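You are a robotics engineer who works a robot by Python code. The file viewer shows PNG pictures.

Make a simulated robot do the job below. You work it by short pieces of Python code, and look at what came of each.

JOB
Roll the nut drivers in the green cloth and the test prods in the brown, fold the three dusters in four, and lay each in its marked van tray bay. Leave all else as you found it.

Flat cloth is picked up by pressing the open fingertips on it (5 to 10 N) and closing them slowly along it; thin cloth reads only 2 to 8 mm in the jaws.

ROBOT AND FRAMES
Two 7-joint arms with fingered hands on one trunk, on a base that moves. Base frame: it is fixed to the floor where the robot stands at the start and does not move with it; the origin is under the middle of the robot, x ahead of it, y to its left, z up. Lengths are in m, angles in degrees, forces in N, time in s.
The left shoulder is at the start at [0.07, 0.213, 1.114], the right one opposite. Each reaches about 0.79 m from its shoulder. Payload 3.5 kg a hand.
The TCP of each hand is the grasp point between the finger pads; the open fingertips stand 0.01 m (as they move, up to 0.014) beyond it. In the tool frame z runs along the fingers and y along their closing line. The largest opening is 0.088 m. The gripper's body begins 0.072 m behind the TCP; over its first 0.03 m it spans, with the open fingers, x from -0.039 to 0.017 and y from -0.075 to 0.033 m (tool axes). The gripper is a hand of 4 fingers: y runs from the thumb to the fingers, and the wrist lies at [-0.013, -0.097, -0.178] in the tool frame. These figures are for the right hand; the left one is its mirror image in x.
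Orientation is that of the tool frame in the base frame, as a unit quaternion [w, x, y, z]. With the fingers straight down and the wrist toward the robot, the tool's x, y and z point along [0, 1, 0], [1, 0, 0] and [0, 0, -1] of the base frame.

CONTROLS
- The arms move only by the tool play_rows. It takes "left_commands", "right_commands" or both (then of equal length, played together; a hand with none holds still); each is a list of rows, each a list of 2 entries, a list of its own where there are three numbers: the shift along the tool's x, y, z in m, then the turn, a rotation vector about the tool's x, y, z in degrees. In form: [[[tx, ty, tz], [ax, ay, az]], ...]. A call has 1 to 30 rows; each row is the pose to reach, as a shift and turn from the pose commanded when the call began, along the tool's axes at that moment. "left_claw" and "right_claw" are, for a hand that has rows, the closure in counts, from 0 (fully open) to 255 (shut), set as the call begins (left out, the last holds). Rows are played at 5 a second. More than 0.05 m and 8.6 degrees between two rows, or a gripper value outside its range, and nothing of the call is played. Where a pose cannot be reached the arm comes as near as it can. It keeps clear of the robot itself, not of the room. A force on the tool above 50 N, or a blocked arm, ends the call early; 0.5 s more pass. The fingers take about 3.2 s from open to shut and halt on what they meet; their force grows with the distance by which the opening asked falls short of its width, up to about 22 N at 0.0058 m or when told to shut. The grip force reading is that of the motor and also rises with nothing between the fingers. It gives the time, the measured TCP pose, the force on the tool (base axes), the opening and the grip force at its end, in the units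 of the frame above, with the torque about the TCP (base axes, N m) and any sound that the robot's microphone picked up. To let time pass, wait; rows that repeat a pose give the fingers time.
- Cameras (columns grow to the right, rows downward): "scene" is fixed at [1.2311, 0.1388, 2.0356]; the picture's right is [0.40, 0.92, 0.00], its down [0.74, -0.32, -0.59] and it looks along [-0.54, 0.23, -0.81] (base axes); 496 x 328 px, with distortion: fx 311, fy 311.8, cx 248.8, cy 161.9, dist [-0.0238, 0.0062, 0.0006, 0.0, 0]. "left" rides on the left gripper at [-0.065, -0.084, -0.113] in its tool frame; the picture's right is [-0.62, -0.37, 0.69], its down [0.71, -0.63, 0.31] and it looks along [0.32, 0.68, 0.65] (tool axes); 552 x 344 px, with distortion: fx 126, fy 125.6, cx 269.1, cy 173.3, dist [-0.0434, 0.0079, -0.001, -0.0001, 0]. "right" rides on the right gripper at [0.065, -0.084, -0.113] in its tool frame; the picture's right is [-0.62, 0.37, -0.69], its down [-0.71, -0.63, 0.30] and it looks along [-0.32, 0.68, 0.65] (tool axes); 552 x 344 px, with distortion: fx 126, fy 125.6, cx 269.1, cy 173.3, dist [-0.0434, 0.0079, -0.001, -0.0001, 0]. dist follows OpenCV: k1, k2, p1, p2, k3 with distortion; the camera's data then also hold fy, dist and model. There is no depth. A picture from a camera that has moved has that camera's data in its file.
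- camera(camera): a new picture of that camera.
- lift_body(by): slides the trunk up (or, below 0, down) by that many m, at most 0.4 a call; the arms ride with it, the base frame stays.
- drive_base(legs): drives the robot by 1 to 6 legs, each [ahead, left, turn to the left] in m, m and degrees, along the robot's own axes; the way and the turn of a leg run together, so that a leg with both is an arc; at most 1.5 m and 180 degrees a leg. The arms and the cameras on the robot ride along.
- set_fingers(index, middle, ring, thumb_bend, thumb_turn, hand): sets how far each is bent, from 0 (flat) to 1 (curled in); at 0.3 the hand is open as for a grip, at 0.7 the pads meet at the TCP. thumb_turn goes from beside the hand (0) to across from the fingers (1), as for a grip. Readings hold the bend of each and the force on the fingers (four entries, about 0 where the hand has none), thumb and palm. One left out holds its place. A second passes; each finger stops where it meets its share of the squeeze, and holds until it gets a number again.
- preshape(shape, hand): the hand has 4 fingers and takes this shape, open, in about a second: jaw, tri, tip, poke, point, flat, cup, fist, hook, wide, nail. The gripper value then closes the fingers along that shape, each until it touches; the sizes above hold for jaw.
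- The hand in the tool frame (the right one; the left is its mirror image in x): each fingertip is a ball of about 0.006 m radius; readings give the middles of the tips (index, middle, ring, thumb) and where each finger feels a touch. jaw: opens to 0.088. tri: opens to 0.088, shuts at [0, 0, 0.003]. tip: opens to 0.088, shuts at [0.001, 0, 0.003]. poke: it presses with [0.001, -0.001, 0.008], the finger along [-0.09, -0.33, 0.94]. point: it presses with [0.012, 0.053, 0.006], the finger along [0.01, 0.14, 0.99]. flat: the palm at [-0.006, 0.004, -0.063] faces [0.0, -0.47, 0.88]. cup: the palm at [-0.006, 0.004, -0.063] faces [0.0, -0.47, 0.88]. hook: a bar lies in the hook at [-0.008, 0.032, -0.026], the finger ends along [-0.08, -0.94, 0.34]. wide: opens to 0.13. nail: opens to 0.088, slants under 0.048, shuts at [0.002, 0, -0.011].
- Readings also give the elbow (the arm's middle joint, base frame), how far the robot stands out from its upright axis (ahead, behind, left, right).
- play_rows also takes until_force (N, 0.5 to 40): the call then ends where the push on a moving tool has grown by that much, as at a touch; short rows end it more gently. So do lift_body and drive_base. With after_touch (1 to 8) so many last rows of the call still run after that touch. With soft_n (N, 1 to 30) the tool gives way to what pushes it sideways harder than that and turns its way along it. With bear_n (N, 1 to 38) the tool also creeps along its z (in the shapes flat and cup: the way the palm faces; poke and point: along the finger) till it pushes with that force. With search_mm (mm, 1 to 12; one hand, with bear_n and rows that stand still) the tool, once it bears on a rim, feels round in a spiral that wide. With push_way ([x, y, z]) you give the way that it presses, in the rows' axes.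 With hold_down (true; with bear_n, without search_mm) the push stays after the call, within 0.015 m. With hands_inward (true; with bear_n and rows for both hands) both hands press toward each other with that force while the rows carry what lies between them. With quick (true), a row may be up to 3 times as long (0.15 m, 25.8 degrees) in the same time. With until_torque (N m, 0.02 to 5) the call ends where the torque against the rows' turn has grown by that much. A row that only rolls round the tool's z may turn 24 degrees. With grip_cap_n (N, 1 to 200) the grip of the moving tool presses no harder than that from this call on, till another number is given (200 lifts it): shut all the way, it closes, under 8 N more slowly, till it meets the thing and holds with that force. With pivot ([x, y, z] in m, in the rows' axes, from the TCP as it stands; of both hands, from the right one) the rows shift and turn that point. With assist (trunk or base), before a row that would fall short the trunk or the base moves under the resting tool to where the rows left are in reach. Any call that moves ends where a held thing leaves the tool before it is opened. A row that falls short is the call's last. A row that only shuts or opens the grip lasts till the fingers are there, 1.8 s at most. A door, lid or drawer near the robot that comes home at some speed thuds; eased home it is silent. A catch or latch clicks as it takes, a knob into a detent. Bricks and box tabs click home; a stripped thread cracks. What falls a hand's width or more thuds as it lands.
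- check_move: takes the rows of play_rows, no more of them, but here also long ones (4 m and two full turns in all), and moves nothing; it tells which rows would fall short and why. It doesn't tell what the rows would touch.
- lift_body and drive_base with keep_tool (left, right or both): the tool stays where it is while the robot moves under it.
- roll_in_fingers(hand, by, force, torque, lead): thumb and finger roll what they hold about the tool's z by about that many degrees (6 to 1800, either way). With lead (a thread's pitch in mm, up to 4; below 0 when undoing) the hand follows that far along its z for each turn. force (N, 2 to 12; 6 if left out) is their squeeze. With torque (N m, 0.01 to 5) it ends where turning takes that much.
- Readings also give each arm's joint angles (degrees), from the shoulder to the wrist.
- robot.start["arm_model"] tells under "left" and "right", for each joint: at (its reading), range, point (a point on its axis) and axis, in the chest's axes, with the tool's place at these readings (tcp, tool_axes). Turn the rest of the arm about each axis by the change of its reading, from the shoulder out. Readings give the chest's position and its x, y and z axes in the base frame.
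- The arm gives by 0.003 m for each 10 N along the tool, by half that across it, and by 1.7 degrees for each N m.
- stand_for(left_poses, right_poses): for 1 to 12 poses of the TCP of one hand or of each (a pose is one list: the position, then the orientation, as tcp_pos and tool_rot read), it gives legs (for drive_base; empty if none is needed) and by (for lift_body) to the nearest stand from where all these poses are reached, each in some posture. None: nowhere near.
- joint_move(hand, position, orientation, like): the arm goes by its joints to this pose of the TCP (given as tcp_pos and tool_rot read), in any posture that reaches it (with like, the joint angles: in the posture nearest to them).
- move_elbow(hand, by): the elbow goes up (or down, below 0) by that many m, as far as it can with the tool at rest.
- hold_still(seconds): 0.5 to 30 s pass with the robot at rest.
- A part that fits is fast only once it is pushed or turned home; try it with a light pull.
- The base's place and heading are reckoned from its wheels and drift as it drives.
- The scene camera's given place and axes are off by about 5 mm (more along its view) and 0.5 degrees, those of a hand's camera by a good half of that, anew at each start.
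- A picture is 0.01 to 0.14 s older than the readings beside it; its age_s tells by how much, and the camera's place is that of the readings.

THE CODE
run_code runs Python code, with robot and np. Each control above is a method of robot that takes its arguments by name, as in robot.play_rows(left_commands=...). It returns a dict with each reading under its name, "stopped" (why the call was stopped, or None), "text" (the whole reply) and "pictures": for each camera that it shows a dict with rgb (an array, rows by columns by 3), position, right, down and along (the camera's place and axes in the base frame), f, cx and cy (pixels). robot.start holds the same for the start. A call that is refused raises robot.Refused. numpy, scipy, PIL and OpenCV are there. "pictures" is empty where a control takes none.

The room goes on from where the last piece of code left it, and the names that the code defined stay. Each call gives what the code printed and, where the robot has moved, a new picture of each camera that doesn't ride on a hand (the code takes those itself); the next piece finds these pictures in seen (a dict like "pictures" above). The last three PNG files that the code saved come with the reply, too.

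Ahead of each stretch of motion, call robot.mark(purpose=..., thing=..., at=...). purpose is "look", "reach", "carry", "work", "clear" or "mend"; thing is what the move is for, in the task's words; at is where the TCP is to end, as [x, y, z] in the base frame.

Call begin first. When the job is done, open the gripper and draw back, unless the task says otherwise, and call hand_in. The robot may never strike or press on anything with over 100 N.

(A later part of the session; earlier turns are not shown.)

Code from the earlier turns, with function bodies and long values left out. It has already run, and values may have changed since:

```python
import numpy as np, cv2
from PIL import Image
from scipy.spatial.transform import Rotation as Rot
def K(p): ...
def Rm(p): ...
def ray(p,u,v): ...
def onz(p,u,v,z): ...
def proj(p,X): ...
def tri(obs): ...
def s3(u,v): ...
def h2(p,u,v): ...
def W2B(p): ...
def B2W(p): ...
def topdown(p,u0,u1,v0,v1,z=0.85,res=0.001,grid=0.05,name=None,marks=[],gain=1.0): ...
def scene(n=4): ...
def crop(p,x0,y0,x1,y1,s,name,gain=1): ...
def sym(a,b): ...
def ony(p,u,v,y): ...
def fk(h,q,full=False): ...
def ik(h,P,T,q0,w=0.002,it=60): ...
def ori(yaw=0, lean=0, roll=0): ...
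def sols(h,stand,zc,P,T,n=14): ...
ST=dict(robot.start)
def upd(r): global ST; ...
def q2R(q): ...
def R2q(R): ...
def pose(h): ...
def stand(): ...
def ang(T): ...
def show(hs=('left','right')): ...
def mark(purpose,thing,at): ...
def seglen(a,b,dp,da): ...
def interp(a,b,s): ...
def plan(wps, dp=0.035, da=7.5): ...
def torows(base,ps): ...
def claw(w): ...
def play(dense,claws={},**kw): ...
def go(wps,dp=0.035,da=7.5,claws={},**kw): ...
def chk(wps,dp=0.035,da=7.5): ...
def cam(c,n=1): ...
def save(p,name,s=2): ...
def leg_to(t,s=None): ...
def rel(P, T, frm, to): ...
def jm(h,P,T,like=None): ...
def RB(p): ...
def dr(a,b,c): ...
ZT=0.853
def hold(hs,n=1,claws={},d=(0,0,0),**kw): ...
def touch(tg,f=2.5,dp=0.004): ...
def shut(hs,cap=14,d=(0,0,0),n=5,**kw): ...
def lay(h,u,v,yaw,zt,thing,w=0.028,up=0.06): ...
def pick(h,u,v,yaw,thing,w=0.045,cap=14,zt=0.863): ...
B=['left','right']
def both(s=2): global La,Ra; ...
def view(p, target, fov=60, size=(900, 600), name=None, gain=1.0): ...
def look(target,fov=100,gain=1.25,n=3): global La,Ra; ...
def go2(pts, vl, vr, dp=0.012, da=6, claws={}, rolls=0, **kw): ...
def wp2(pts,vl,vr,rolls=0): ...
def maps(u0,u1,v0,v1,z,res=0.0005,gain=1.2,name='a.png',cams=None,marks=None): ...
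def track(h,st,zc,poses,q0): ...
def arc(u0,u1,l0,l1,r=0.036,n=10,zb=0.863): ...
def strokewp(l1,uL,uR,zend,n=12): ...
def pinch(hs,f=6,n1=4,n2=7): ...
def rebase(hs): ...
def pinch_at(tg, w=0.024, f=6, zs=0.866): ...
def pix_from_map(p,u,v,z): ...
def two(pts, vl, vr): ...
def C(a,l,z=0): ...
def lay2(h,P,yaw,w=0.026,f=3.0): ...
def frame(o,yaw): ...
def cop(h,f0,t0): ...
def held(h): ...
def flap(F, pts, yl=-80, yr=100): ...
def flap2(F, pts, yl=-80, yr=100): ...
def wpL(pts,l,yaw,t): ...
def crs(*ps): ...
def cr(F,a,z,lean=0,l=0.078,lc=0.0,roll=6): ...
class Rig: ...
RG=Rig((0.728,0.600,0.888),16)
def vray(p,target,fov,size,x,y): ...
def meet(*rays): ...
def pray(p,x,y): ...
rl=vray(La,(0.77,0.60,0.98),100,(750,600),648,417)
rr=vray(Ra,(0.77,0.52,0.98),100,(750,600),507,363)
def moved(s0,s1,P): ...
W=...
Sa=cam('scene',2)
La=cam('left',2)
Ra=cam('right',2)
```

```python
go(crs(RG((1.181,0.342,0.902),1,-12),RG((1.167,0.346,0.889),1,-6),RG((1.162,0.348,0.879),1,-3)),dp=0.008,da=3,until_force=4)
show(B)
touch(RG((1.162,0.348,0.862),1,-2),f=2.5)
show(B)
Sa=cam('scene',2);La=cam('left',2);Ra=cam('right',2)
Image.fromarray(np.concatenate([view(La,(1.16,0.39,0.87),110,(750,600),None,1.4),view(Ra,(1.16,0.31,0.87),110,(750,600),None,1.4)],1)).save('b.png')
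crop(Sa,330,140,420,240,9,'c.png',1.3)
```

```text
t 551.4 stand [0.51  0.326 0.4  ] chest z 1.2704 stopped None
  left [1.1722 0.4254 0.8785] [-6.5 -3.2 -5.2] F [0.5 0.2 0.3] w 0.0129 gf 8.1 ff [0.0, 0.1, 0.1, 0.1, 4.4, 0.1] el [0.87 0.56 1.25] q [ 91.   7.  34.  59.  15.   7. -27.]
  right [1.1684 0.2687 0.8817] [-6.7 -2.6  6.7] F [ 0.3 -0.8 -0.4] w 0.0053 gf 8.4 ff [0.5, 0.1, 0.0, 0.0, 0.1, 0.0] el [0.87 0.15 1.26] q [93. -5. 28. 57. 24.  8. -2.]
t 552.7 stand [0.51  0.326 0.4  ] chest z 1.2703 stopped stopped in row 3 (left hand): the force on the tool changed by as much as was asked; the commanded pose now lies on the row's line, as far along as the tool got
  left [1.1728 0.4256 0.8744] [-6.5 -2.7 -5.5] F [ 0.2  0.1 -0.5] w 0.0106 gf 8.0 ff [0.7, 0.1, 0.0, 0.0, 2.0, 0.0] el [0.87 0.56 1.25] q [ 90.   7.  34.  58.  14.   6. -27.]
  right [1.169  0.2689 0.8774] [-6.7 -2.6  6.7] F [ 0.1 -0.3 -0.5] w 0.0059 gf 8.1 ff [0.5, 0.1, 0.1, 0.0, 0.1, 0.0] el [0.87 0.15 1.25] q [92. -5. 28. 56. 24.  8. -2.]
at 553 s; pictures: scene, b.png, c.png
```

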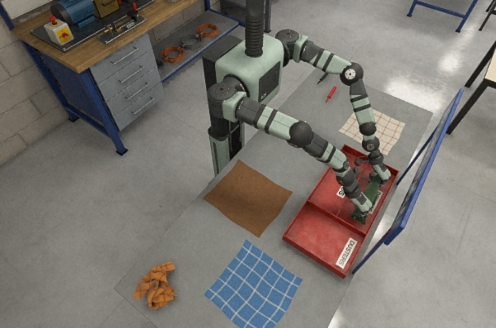

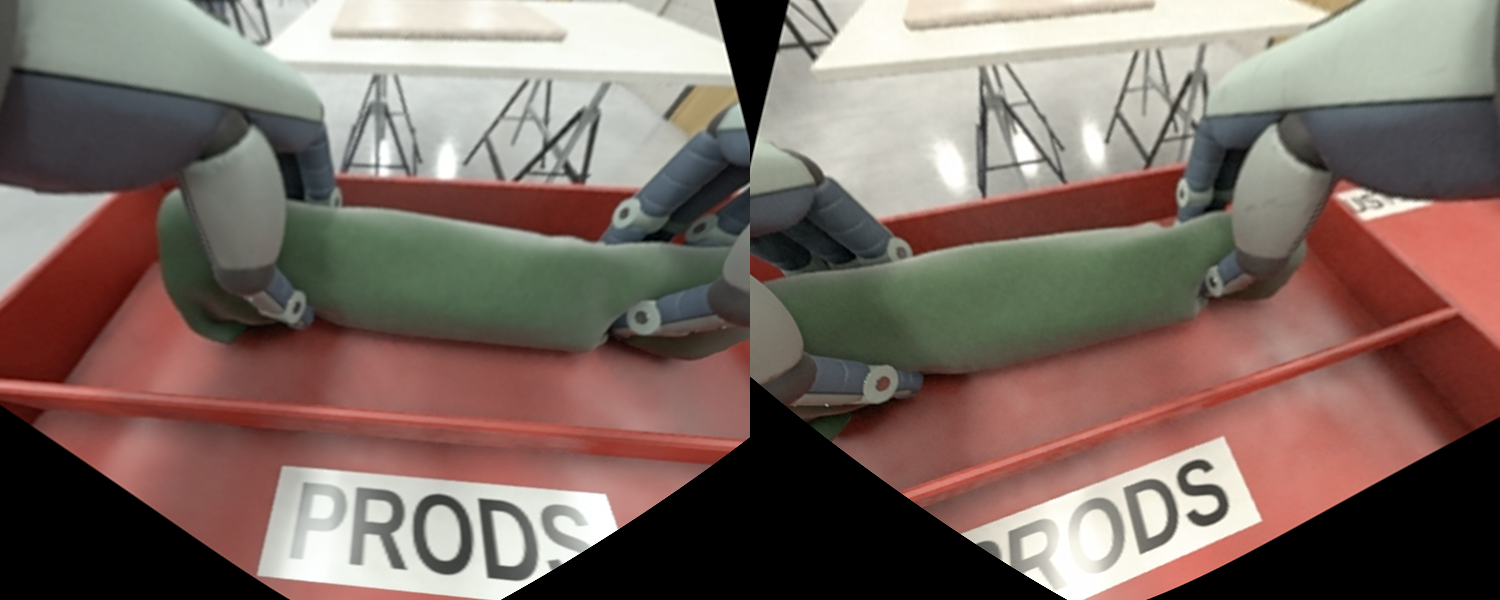

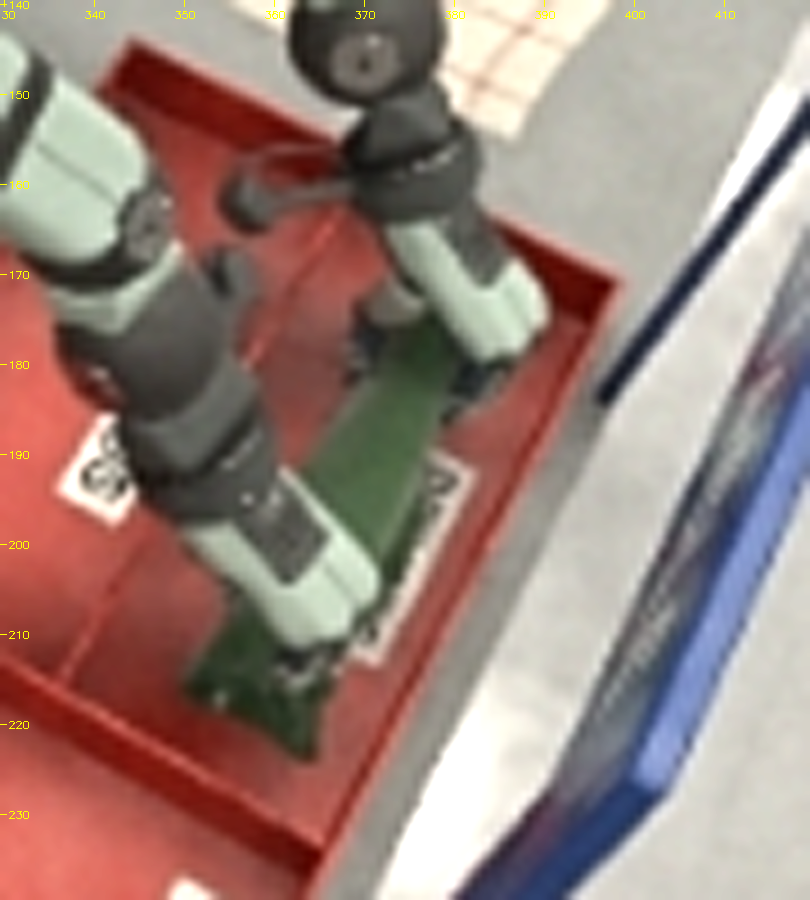

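```python
mark('clear','green roll',(1.15,0.348,0.96))
PL,TL=pose('left');PR,TR=pose('right')
go({'left':[(PL+[-0.004,0,-0.002],TL)]*1,'right':[(PR+[-0.002,0,-0.003],TR)]*1},claws={'left':claw(0.046),'right':claw(0.040)})
hold(B,3)
show(B)
PL,TL=pose('left');PR,TR=pose('right')
go({'left':[(PL+[0,0,0.02],TL),(PL+[0,0.003,0.05],TL),(PL+[-0.02,0.015,0.085],TL)],'right':[(PR+[0,0,0.02],TR),(PR+[0,-0.003,0.05],TR),(PR+[-0.02,-0.015,0.085],TR)]},dp=[0.01,0.015,0.025])
show(B)
Sa=cam('scene',3);La=cam('left',3);Ra=cam('right',3)
Image.fromarray(np.concatenate([view(La,(1.16,0.37,0.87),100,(750,600),None,1.4),view(Ra,(1.16,0.33,0.87),100,(750,600),None,1.4)],1)).save('b.png')
crop(Sa,330,140,420,240,9,'c.png',1.3)
maps(1.05,1.28,0.14,0.56,0.872,res=0.00055,name='a.png',gain=1.3)
```

```text
t 554.9 stand [0.51  0.326 0.4  ] chest z 1.2703 stopped None
  left [1.1682 0.4246 0.8724] [-6.5 -2.8 -5.6] F [0.1 0.1 0.1] w 0.0462 gf 0.1 ff [0.2, 0.0, 0.0, 0.0, 0.0, 0.0] el [0.87 0.56 1.25] q [ 90.   7.  34.  59.  14.   7. -27.]
  right [1.1665 0.2693 0.8748] [-6.7 -2.6  6.7] F [-0.  -0.4  0.4] w 0.0403 gf 0.1 ff [0.0, 0.0, 0.1, 0.0, 0.0, 0.1] el [0.87 0.15 1.25] q [92. -5. 28. 57. 24.  8. -2.]
t 557.5 stand [0.51  0.326 0.4  ] chest z 1.2703 stopped None
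  left [1.1478 0.4401 0.9581] [-6.4 -2.8 -5.6] F [ 0.1 -0.1  0.2] w 0.0459 gf 0.1 ff [0.0, 0.0, 0.0, 0.1, 0.1, 0.0] el [0.86 0.6  1.33] q [107.  14.  35.  80.  19.  10. -24.]
  right [1.1461 0.2539 0.9596] [-6.7 -2.6  6.6] F [ 0.  -0.5  0.1] w 0.0403 gf 0.0 ff [0.0, 0.0, 0.0, 0.1, 0.0, 0.0] el [0.87 0.12 1.34] q [109.   1.  30.  78.  27.  11.   2.]
at 558 s; pictures: scene, b.png, c.png, a.png
```

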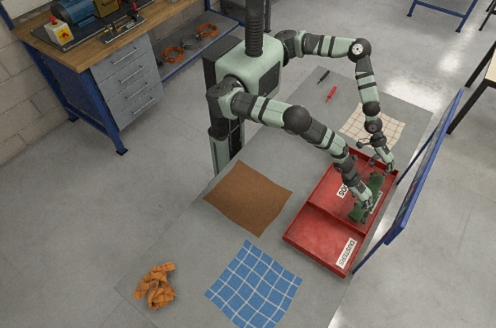

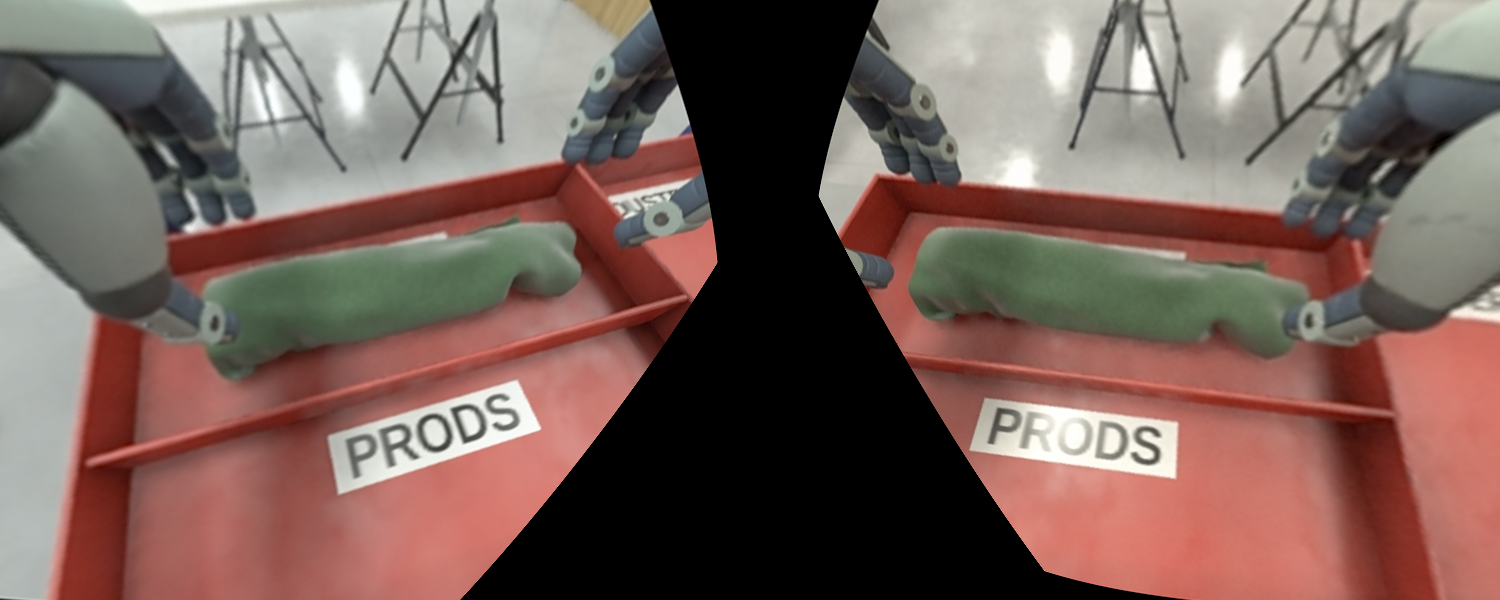

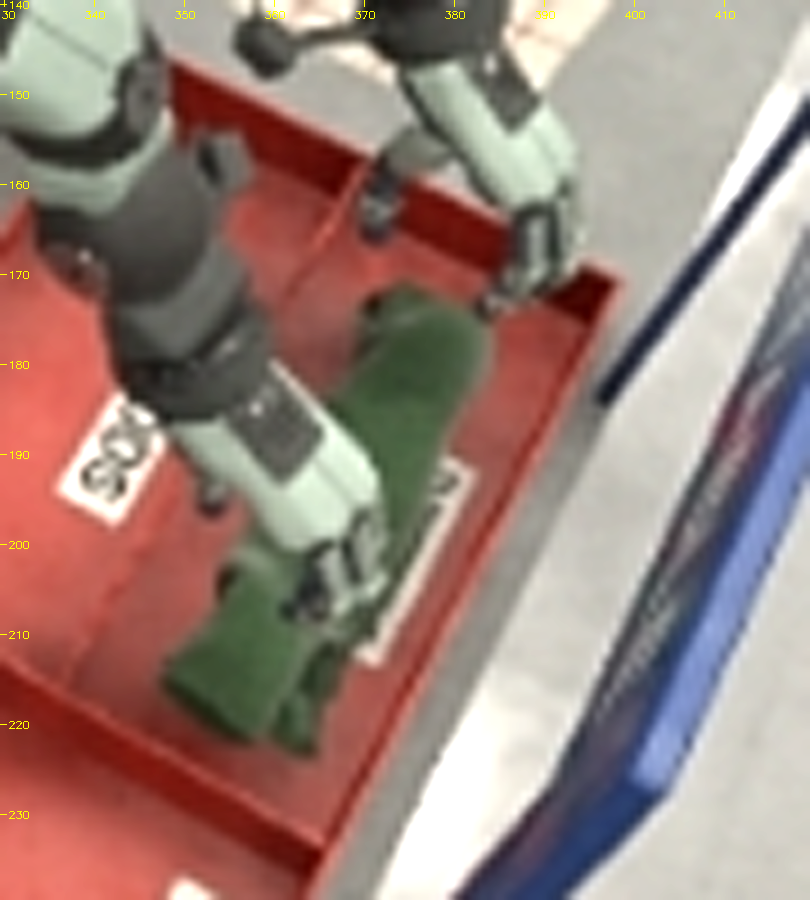

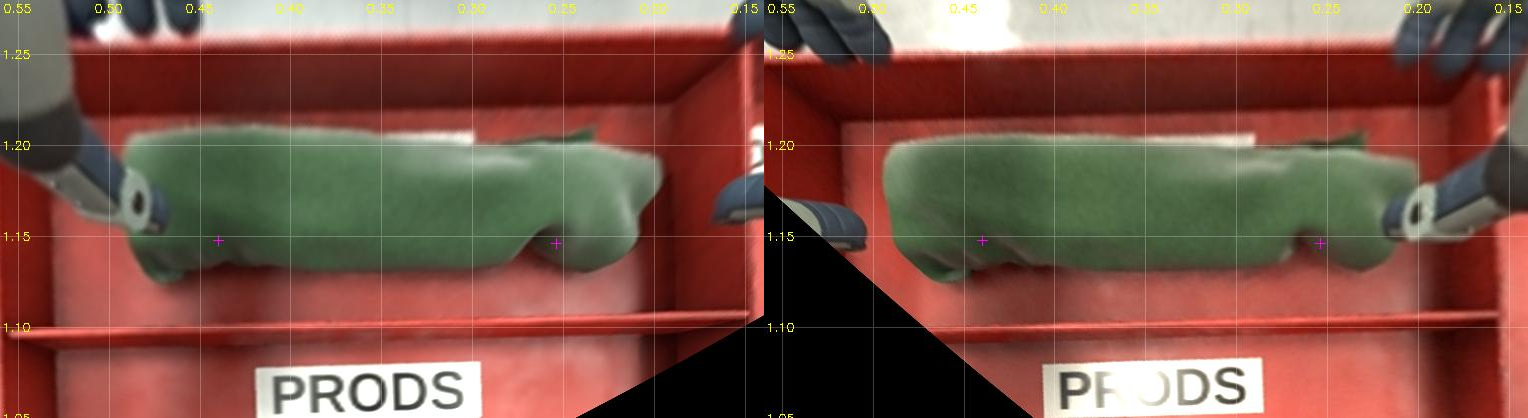

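```python
mark('reach','test prods',(0.74,0.86,0.91))
upd(robot.drive_base(legs=[leg_to((0.255,0.87,0.0))]))
show(B)
W={'left':[((0.66,1.04,0.93),ori(0,0,-3))],'right':[((0.735,0.855,0.915),ori(3,0))]}
print(chk(W)[:200])
go(W,dp=0.04,claws={h:claw(0.04) for h in B})
show(B)
Sa=cam('scene',2);La=cam('left',3);Ra=cam('right',3)
maps(0.55,0.85,0.72,1.10,ZT+0.009,res=0.0005,name='a.png',gain=1.2)
```

```text
t 561.5 stand [ 0.262  0.879 -0.2  ] chest z 1.2702 stopped None
  left [0.8995 0.9902 0.9584] [-6.6 -2.8 -5.6] F [ 0.3 -0.1  0.2] w 0.0459 gf 0.0 ff [0.0, 0.1, 0.0, 0.1, 0.0, 0.0] el [0.61 1.15 1.33] q [107.  14.  35.  80.  19.  10. -24.]
  right [0.8964 0.8033 0.9599] [-6.9 -2.6  6.6] F [ 0.5 -0.7  0. ] w 0.0403 gf 0.1 ff [0.0, 0.0, 0.1, 0.1, 0.0, 0.0] el [0.62 0.68 1.34] q [109.   1.  30.  78.  27.  11.   2.]
every row is in reach
left fingertips at the last pose, as now bent (base frame): [[0.052, 1.242, 0.926], [0.045, 1.254, 0.925], [0.037, 1.266, 0.928], [-0.001, 1.216, 0.926]]
right fingertips at the 
t 564.2 stand [ 0.262  0.879 -0.2  ] chest z 1.2698 stopped None
  left [0.6603 1.0394 0.9283] [-0.3 -0.2 -2.9] F [0.1 0.1 0.3] w 0.0403 gf 0.0 ff [0.1, 0.0, 0.0, 0.0, 0.0, 0.1] el [0.59 1.19 1.36] q [114.  23.  28. 134.  33.  51.   0.]
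  right [0.7351 0.8555 0.9148] [ 2.8 -0.3  0.2] F [ 0.3 -0.5  0.3] w 0.0403 gf 0.0 ff [0.1, 0.1, 0.1, 0.0, 0.0, 0.1] el [0.61 0.73 1.35] q [111.  -9.  35. 106.  40.  29.  17.]
at 564 s; pictures: scene, a.png
```

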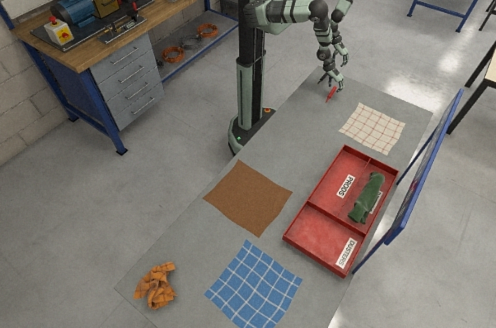

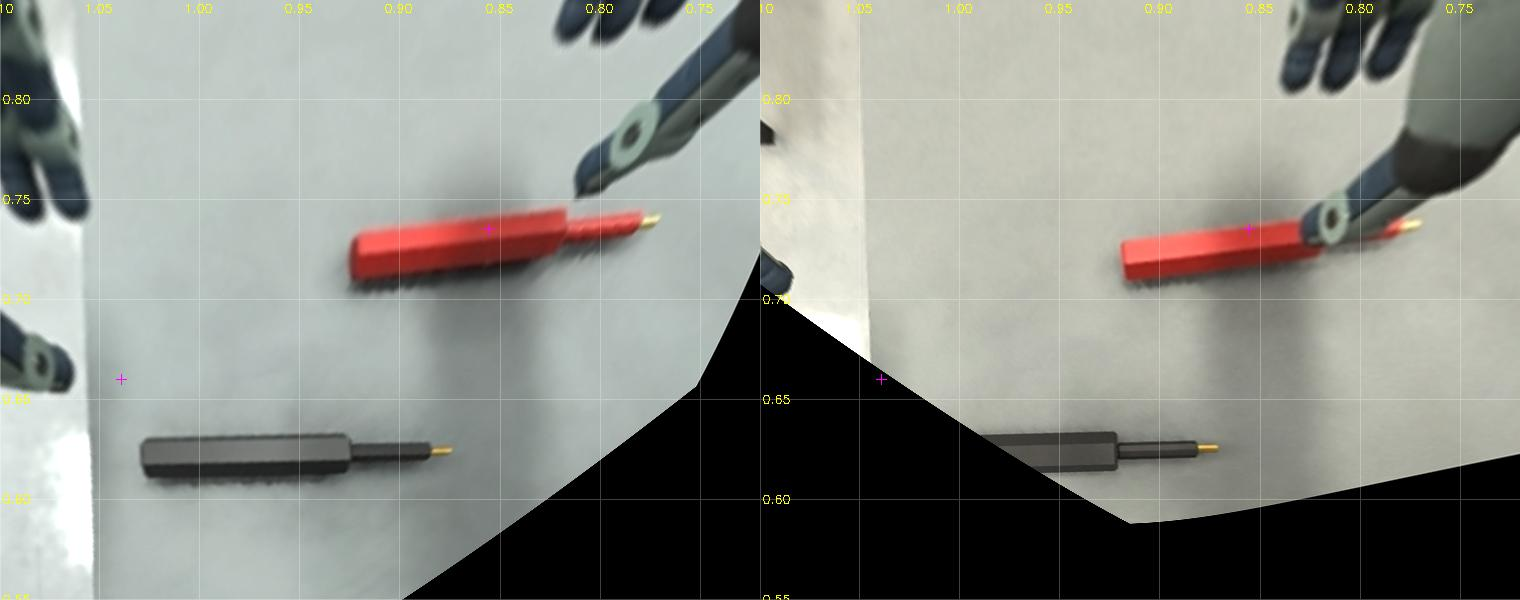

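```python
w=pick('right',0.7255,0.868,6.5,'red test prod',w=0.04,cap=14,zt=0.863)
mark('reach','black test prod',(0.6225,0.963,0.863))
go({'right':[((0.72,0.86,0.90),ori(5)),((0.66,0.77,0.925),ori(0))],'left':[((0.65,1.025,0.925),ori(0,0,-2)),((0.6225,0.963,0.90),ori(1.5))]},dp=[0.02,0.03])
w2=pick('left',0.6225,0.963,1.5,'black test prod',w=0.04,cap=14,zt=0.861)
mark('carry','test prods',(0.66,0.07,0.865))
go({'left':[((0.628,0.963,0.895),ori(1)),((0.64,0.965,0.93),ori(0))]},dp=0.02)
show(B)
La=cam('left',3);Ra=cam('right',3)
maps(0.57,0.75,0.64,1.06,pose('left')[0][2]-0.001,res=0.0006,name='a.png',gain=1.2)
```

```text
t 566.9 stand [ 0.262  0.879 -0.2  ] chest z 1.2697 stopped stopped in row 5 (right hand): the force on the tool changed by as much as was asked; the commanded pose now lies on the row's line, as far along as the tool got
  right [0.726  0.8672 0.8606] [ 6.4  0.2 -0.1] F [ 0.3 -0.5  0.9] w 0.0399 gf 0.1 ff [0.1, 0.6, 0.1, 0.0, 0.0, 0.1] el [0.61 0.74 1.31] q [102. -12.  31. 100.  35.  33.  12.]
t 568.7 stand [ 0.262  0.879 -0.2  ] chest z 1.2698 stopped None
  right [0.725  0.8679 0.8617] [ 6.5  0.2 -0.1] F [ 0.4 -0.3  0.3] w 0.0142 gf 14.6 ff [6.4, 3.9, 1.9, 0.1, 11.6, 0.0] el [0.61 0.74 1.31] q [102. -12.  31. 100.  36.  33.  13.]
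t 573.6 stand [ 0.262  0.879 -0.2  ] chest z 1.2697 stopped stopped in row 5 (left hand): the force on the tool changed by as much as was asked; the commanded pose now lies on the row's line, as far along as the tool got
  left [0.6228 0.9627 0.8618] [ 1.5  0.  -0.2] F [ 0.3 -0.1  0.7] w 0.0399 gf 0.1 ff [0.6, 0.0, 0.0, 0.0, 0.0, 0.1] el [0.62 1.03 1.28] q [ 97.  -9.  34. 123.  63.  51.  47.]
t 575.3 stand [ 0.262  0.879 -0.2  ] chest z 1.2698 stopped None
  left [0.6222 0.963  0.8623] [ 1.5 -0.1 -0.1] F [ 0.2 -0.   0.3] w 0.0135 gf 14.1 ff [6.4, 1.6, 1.8, 0.1, 10.0, 0.0] el [0.62 1.03 1.28] q [ 97.  -9.  34. 123.  63.  51.  47.]
t 576.5 stand [ 0.262  0.879 -0.2  ] chest z 1.2697 stopped None
  left [0.6398 0.9649 0.9307] [0.3 0.4 0.3] F [-0.1  0.3 -0.2] w 0.0119 gf 14.1 ff [8.1, 3.0, 2.3, 0.0, 13.5, 0.0] el [0.61 1.05 1.36] q [111.  -4.  40. 132.  61.  43.  41.]
  right [0.6602 0.7705 0.9241] [ 0.5 -0.2  0.1] F [ 0.3 -0.2 -0.1] w 0.0125 gf 13.7 ff [5.5, 4.2, 3.1, 0.0, 12.1, 0.1] el [0.61 0.69 1.37] q [115.  -2.  30. 130.  43.  45.  29.]
at 577 s; pictures: scene, a.png
```

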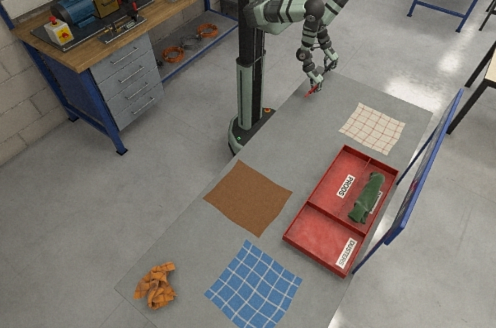

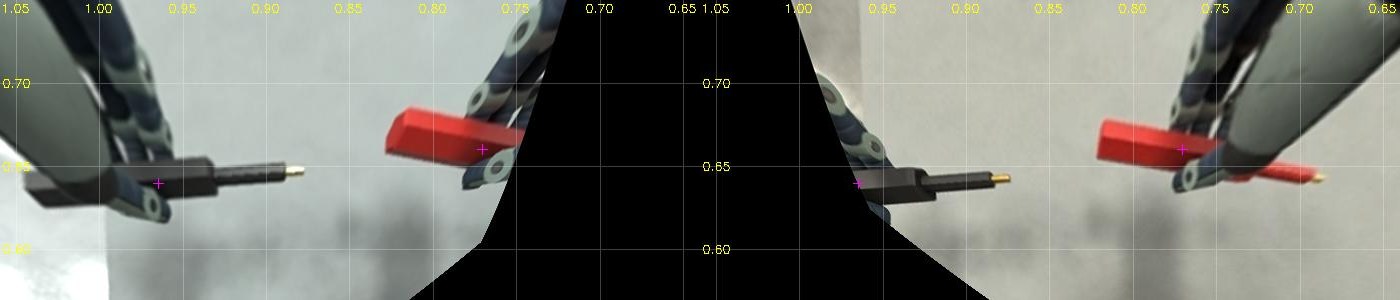

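```python
upd(robot.drive_base(legs=[leg_to((0.322,0.065,0.0))]))
show(B)
Sa=cam('scene',2);La=cam('left',3);Ra=cam('right',3)
maps(0.53,1.0,-0.15,0.27,ZT+0.001,res=0.0006,name='a.png',gain=1.2)
topdown(Sa,0.5,1.28,-0.6,1.08,z=ZT,res=0.0012,name='b.png')
```

```text
t 581.7 stand [0.325 0.05  1.3  ] chest z 1.2696 stopped None
  left [0.7044 0.1437 0.9304] [1.7 0.3 0.2] F [ 0.  -0.1 -0.3] w 0.0116 gf 13.9 ff [8.0, 2.7, 3.4, 0.1, 13.8, 0.0] el [0.67 0.23 1.35] q [111.  -4.  40. 132.  61.  43.  41.]
  right [ 0.7293 -0.0504  0.924 ] [ 1.8 -0.1  0.1] F [ 0.1 -0.5  0. ] w 0.0116 gf 13.9 ff [4.9, 4.4, 3.3, 0.0, 12.1, 0.1] el [ 0.68 -0.13  1.37] q [115.  -2.  30. 130.  43.  45.  29.]
at 582 s; pictures: scene, a.png, b.png
```

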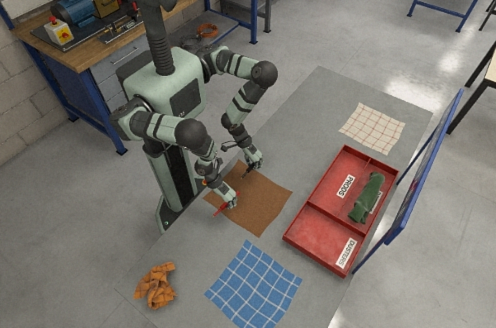

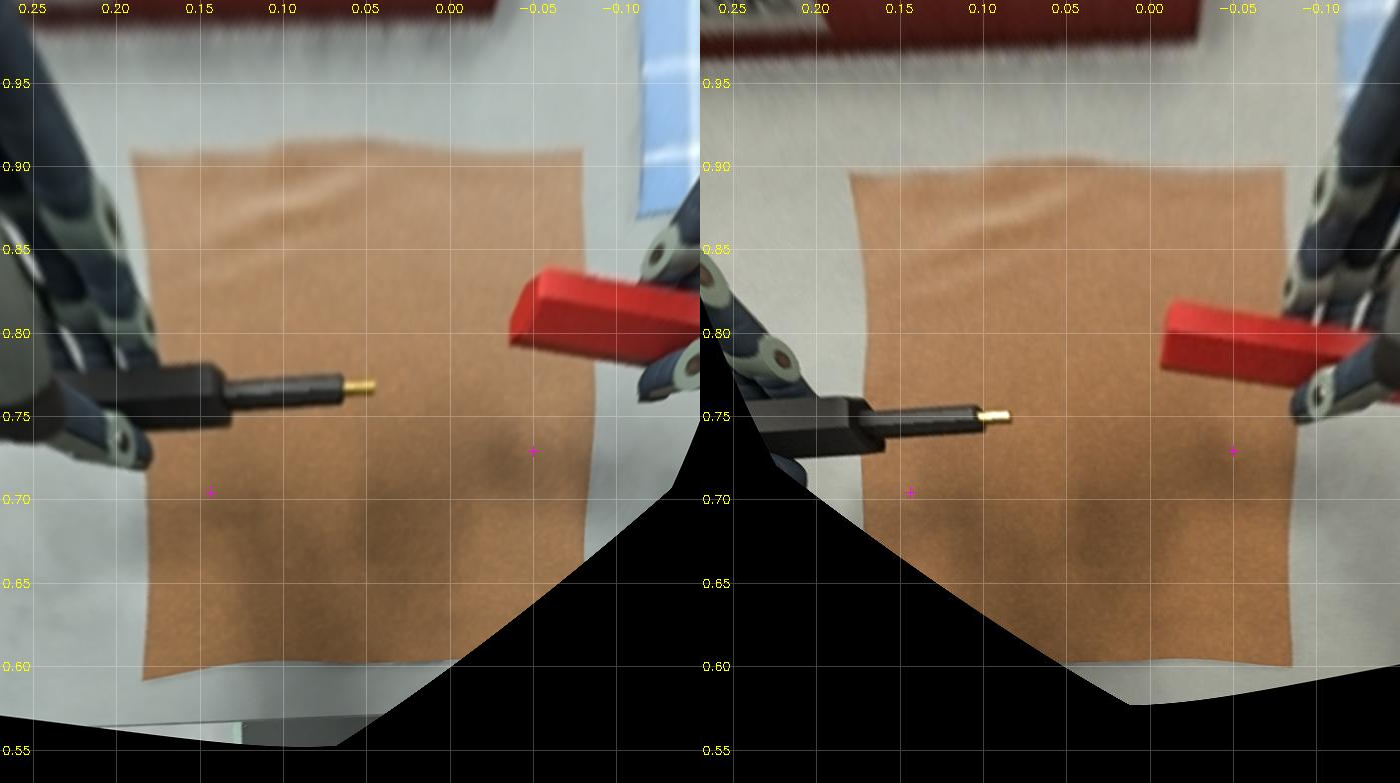

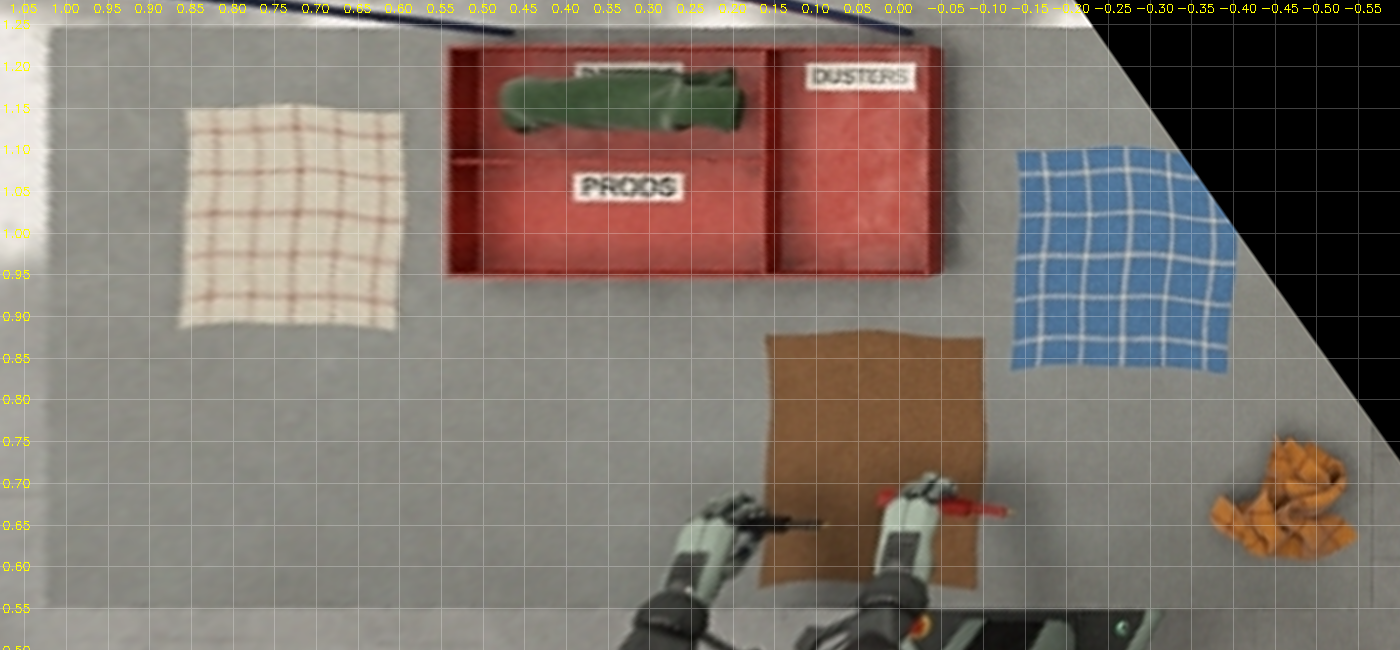

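```python
mark('carry','red test prod',(0.688,0.076,0.864))
go({'left':[((0.68,0.26,0.925),ori(0,0,-3))],'right':[((0.690,0.072,0.90),ori(9.5))]},dp=0.03)
lay2('right',(0.688,0.075,0.864),9.5,w=0.028,f=2.5)
mark('carry','black test prod',(0.653,0.06,0.863))
go({'right':[((0.675,0.03,0.92),ori(20)),((0.64,-0.13,0.925),ori(60))],'left':[((0.675,0.25,0.925),ori(0,0,-3)),((0.655,0.075,0.905),ori(-3))]},dp=0.03,da=8)
show(B)
La=cam('left',3);Ra=cam('right',3)
maps(0.57,0.78,-0.12,0.22,ZT+0.01,res=0.0005,name='a.png',gain=1.2)
```

```text
t 586.7 stand [0.325 0.05  1.3  ] chest z 1.2697 stopped stopped in row 5 (right hand): the force on the tool changed by as much as was asked; the commanded pose now lies on the row's line, as far along as the tool got
  right [0.6883 0.0751 0.8616] [ 9.7 -0.3  0.2] F [ 0.  -0.5  0.8] w 0.0109 gf 13.8 ff [7.3, 4.0, 1.5, 0.0, 12.3, 0.0] el [ 0.68 -0.07  1.26] q [ 92. -14.  46. 111.  66.  47.  31.]
t 591.7 stand [0.325 0.05  1.3  ] chest z 1.2699 stopped None
  left [0.6556 0.0731 0.9048] [-2.9  0.1  0.1] F [ 0.2  0.2 -0.2] w 0.0119 gf 13.7 ff [8.1, 2.4, 2.8, 0.0, 13.2, 0.1] el [0.66 0.13 1.32] q [104. -23.  44. 127.  71.  41.  59.]
  right [ 0.6396 -0.1311  0.9249] [59.8 -0.1 -0. ] F [ 0.  -0.5  0.5] w 0.0281 gf 0.1 ff [0.0, 0.1, 0.1, 0.0, 0.0, 0.0] el [ 0.56 -0.41  1.33] q [ 121.   58.    8.  138.   -2.   17. -107.]
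at 592 s; pictures: scene, a.png
```

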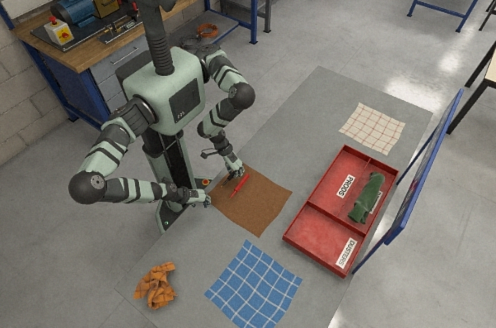

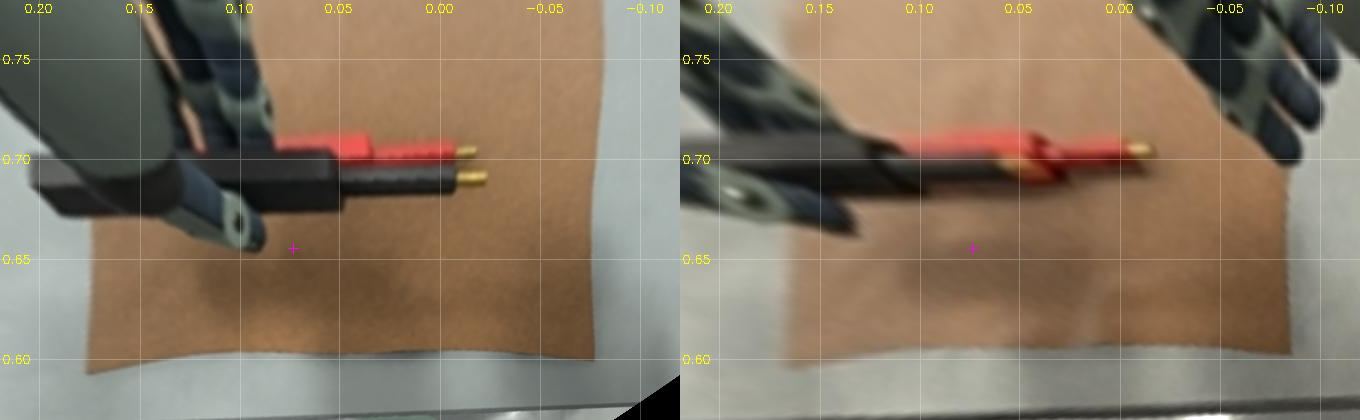

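```python
lay2('left',(0.663,0.066,0.863),-3,w=0.026,f=2.5)
mark('reach','brown cloth',(0.616,0.048,0.866))
W={'left':[((0.65,0.10,0.915),ori(-30)),((0.617,0.141,0.90),ori(-85,0.5))],'right':[((0.63,-0.10,0.915),ori(75)),((0.618,-0.047,0.90),ori(90))]}
print(chk(W)[:200])
go(W,dp=0.03,da=8,claws={h:claw(0.03) for h in B})
show(B)
Sa=cam('scene',2);La=cam('left',3);Ra=cam('right',3)
maps(0.56,0.78,-0.12,0.22,ZT+0.002,res=0.0005,name='a.png',gain=1.2)
topdown(Sa,0.54,0.92,-0.14,0.22,z=ZT+0.008,res=0.0005,name='b.png')
```

```text
t 593.9 stand [0.325 0.05  1.3  ] chest z 1.2684 stopped stopped in row 3 (left hand): the force on the tool changed by as much as was asked; the commanded pose now lies on the row's line, as far along as the tool got
  left [0.6631 0.0661 0.8714] [-3.   0.   0.3] F [0.1 0.3 0.3] w 0.0122 gf 13.8 ff [7.9, 3.0, 3.1, 0.0, 13.3, 0.0] el [0.67 0.15 1.27] q [ 95. -19.  43. 120.  73.  45.  51.]
every row is in reach
left fingertips at the last pose, as now bent (base frame): [[0.461, 0.423, 0.896], [0.473, 0.431, 0.896], [0.484, 0.439, 0.899], [0.442, 0.456, 0.896]]
right fingertips at the l
t 599.7 stand [0.325 0.05  1.3  ] chest z 1.2702 stopped None
  left [0.6176 0.1396 0.8991] [-85.3   0.3   0.2] F [-0.1  0.3  0.2] w 0.0297 gf 0.1 ff [0.1, 0.1, 0.1, 0.0, 0.0, 0.1] el [0.65 0.39 1.33] q [ 108.   27.   19.  131.  -10.   13. -108.]
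  right [ 0.6196 -0.046   0.9001] [89.9  0.1 -0.1] F [ 0.4 -0.3  0.4] w 0.03 gf 0.1 ff [0.1, 0.0, 0.1, 0.1, 0.1, 0.1] el [ 0.65 -0.32  1.32] q [ 107.   35.   23.  131.   -2.    9. -113.]
at 600 s; pictures: scene, a.png, b.png
```

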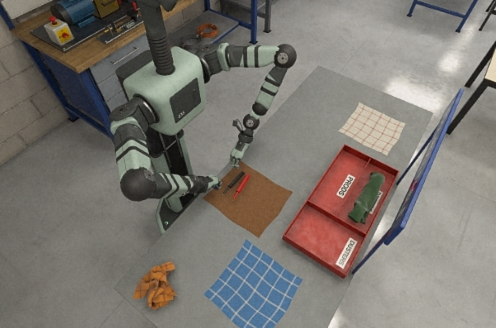

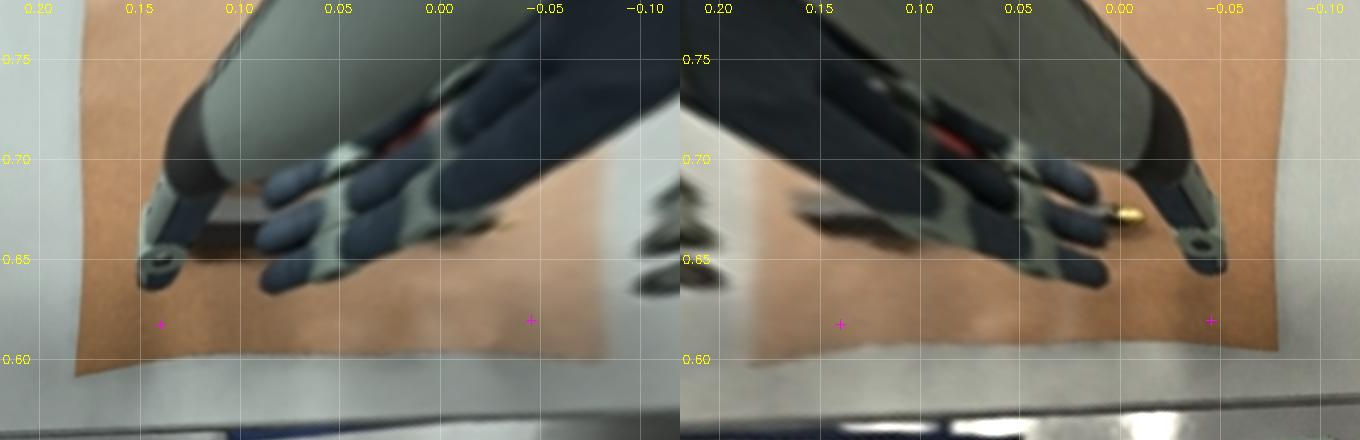

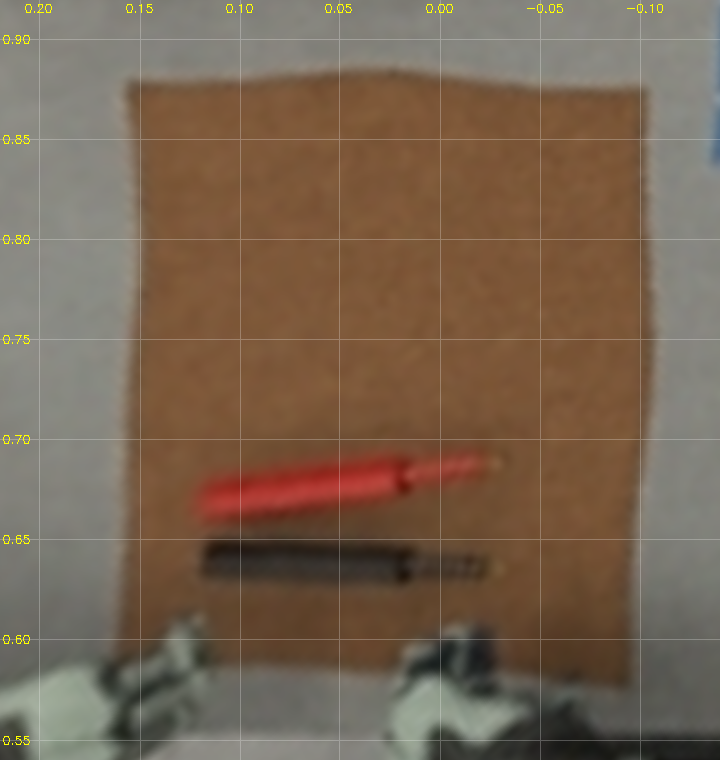

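```python
Z=[[0,0,0],[0,0,0]]
def pinch2(hs,f=8,n1=5,n2=8,tol=0.014):
    z0={h:(np.array(ST[h+'_ft_force']),np.array(ST[h+'_ft_torque'])) for h in hs}
    upd(robot.play_rows(bear_n=f,**{h+'_commands':[Z]*n1 for h in hs}))
    for it in range(2):
        c={h:cop(h,*z0[h]) for h in hs}; print('cop',c)
        if all(abs(c[h][1][1])<tol and c[h][0][2]<-5.5 for h in hs): break
        rows={}
        for h in hs:
            y=c[h][1][1]; a=0 if abs(y)<tol*0.7 else (1.4 if y<0 else -1.4)   # about tool x: + lowers the fingers
            rows[h+'_commands']=[[[0,0,0],[a,0,0]]]*4
        upd(robot.play_rows(bear_n=f,**rows))
    upd(robot.play_rows(bear_n=f,grip_cap_n=20,**{h+'_commands':[Z]*n2 for h in hs},**{h+'_claw':255 for h in hs}))
    g={h:held(h) for h in hs}; print('gap',g); return g
# sign check: lean + in ori() as a turn about tool x
print(Rot.from_matrix(ori(0,0).T@ori(0,1.4)).as_rotvec(degrees=True))
TL=ori(-85,0.4);TR=ori(90,0)
go({'left':[((0.616,0.140,0.878),TL),((0.616,0.140,0.8655),TL)],'right':[((0.623,-0.045,0.878),TR),((0.623,-0.045,0.8665),TR)]},dp=[0.02,0.012])
g=pinch2(B)
show(B)
```

```text
[1.4 0.  0. ]
cop {'left': (array([-0.3, -1.5, -8.9]), array([-0.0024,  0.0051])), 'right': (array([-0.3, -0.3, -8. ]), array([0.0007, 0.0093]))}
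gap {'left': 0.0124, 'right': 0.0107}
t 606.4 stand [0.325 0.05  1.3  ] chest z 1.2703 stopped None
  left [0.6156 0.1378 0.8611] [-84.9  -0.2   0.3] F [-0.8 -2.2  9.4] w 0.0 gf 20.3 ff [0.0, 0.2, 0.1, 0.1, 0.0, 0.1] el [0.66 0.39 1.29] q [  99.   26.   19.  125.  -13.   14. -111.]
  right [ 0.6216 -0.0429  0.863 ] [90.1 -0.5 -0. ] F [0.2 3.3 7.2] w 0.0 gf 19.7 ff [0.0, 0.1, 0.0, 0.0, 0.0, 0.0] el [ 0.66 -0.31  1.28] q [  99.   33.   23.  124.   -6.    9. -116.]
at 606 s; pictures: scene
```

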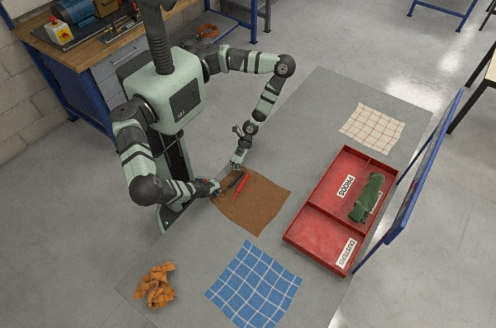

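```python
F0=frame((0.0,0.048),0)
p=[(0.620,0.626,0.085,-0.086,0.878,0),(0.640,0.644,0.084,-0.085,0.896,6),(0.667,0.669,0.084,-0.085,0.901,14),(0.692,0.694,0.084,-0.085,0.898,22),(0.715,0.718,0.084,-0.085,0.889,29)]
mark('work','brown cloth',(0.73,0.048,0.872))
go(flap2(F0,p,yl=-88,yr=90),dp=0.010)
show(B); print(held('left'),held('right'))
La=cam('left',3);Ra=cam('right',3)
maps(0.60,0.82,-0.12,0.22,ZT+0.008,res=0.0005,name='a.png',gain=1.2)
Image.fromarray(np.concatenate([view(La,(0.70,0.10,0.87),90,(750,600),None,1.2),view(Ra,(0.70,0.0,0.87),90,(750,600),None,1.2)],1)).save('b.png')
```

```text
t 609.7 stand [0.325 0.05  1.3  ] chest z 1.2701 stopped None
  left [0.715  0.1345 0.8845] [-88.1   1.6 -29.2] F [-0.1 -0.1  0.4] w 0.0 gf 19.9 ff [0.0, 0.0, 0.0, 0.0, 0.0, 0.1] el [0.68 0.34 1.28] q [ 97.  17.  27.  84.  -6. -44. -82.]
  right [ 0.7185 -0.0393  0.8849] [89.9  0.6 29. ] F [1.4 0.1 0.8] w 0.0 gf 19.8 ff [0.0, 0.0, 0.1, 0.0, 0.0, 0.0] el [ 0.68 -0.26  1.27] q [ 96.  22.  31.  85.   1. -45. -88.]
0.0105 0.0104
at 610 s; pictures: scene, a.png, b.png
```

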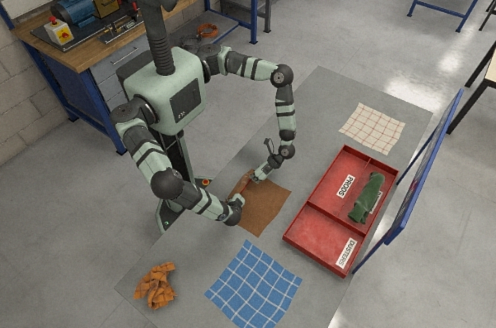

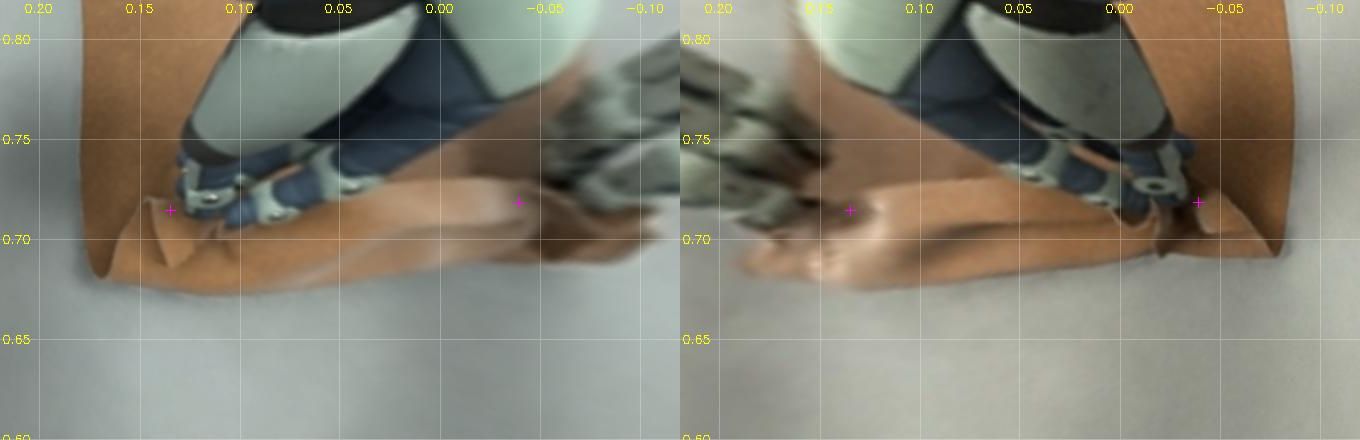

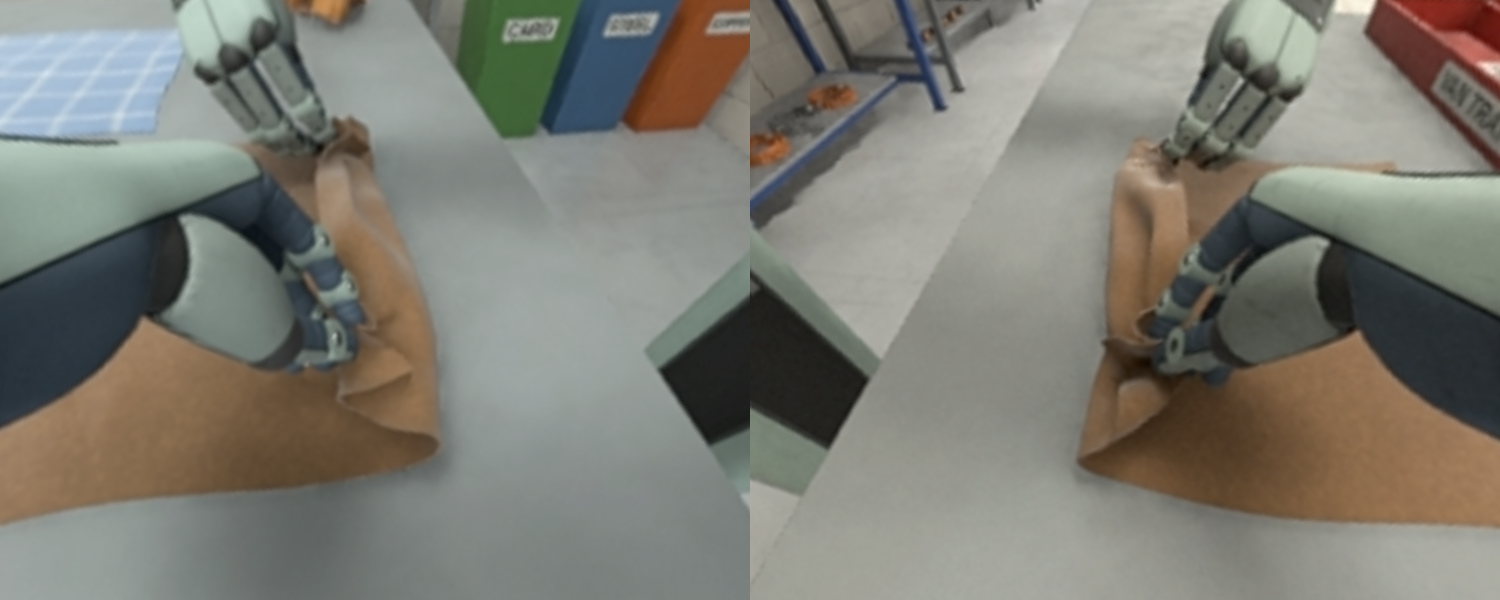

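```python
go(flap2(F0,[(0.733,0.735,0.084,-0.085,0.884,30),(0.742,0.744,0.084,-0.085,0.878,30)],yl=-88,yr=90),dp=0.008)
touch({h:v[0] for h,v in flap2(F0,[(0.742,0.744,0.084,-0.085,0.872,30)],yl=-88,yr=90).items()},f=3)
show(B)
mark('clear','brown cloth',(0.77,0.048,0.92))
hold(B,4,{h:claw(0.03) for h in B},d=(0,0,0.001))
go(flap2(F0,[(0.750,0.752,0.086,-0.087,0.893,22),(0.785,0.785,0.09,-0.09,0.925,5)],yl=-88,yr=90),dp=0.015)
show(B)
Sa=cam('scene',2);La=cam('left',3);Ra=cam('right',3)
maps(0.64,0.95,-0.12,0.22,ZT+0.004,res=0.0005,name='a.png',gain=1.2)
Image.fromarray(np.concatenate([view(La,(0.74,0.10,0.86),90,(750,600),None,1.2),view(Ra,(0.74,0.0,0.86),90,(750,600),None,1.2)],1)).save('b.png')
```

```text
t 612.2 stand [0.325 0.05  1.3  ] chest z 1.2701 stopped None
  left [0.742  0.1327 0.8719] [-88.6   1.  -30.1] F [0.  0.  0.7] w 0.0 gf 19.7 ff [0.0, 0.1, 0.0, 0.0, 0.0, 0.1] el [0.68 0.33 1.25] q [ 92.  15.  29.  72.  -7. -51. -80.]
  right [ 0.7438 -0.0365  0.8724] [90.   0.1 30.2] F [1.3 0.  0.7] w 0.0 gf 19.9 ff [0.0, 0.0, 0.1, 0.0, 0.0, 0.0] el [ 0.69 -0.24  1.25] q [ 91.  19.  33.  74.  -0. -52. -87.]
t 615.2 stand [0.325 0.05  1.3  ] chest z 1.2699 stopped None
  left [0.7851 0.1379 0.9256] [-88.    0.1  -5. ] F [0.2 0.3 0. ] w 0.0307 gf 0.0 ff [0.0, 0.0, 0.0, 0.0, 0.1, 0.0] el [0.67 0.35 1.33] q [108.  19.  25.  93.  -7. -26. -92.]
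  right [ 0.785  -0.0425  0.9251] [90.1 -0.1  4.9] F [ 0.4 -0.3  0. ] w 0.0297 gf 0.1 ff [0.1, 0.0, 0.1, 0.1, 0.1, 0.0] el [ 0.67 -0.27  1.33] q [108.  25.  29.  95.  -0. -27. -98.]
at 615 s; pictures: scene, a.png, b.png
```

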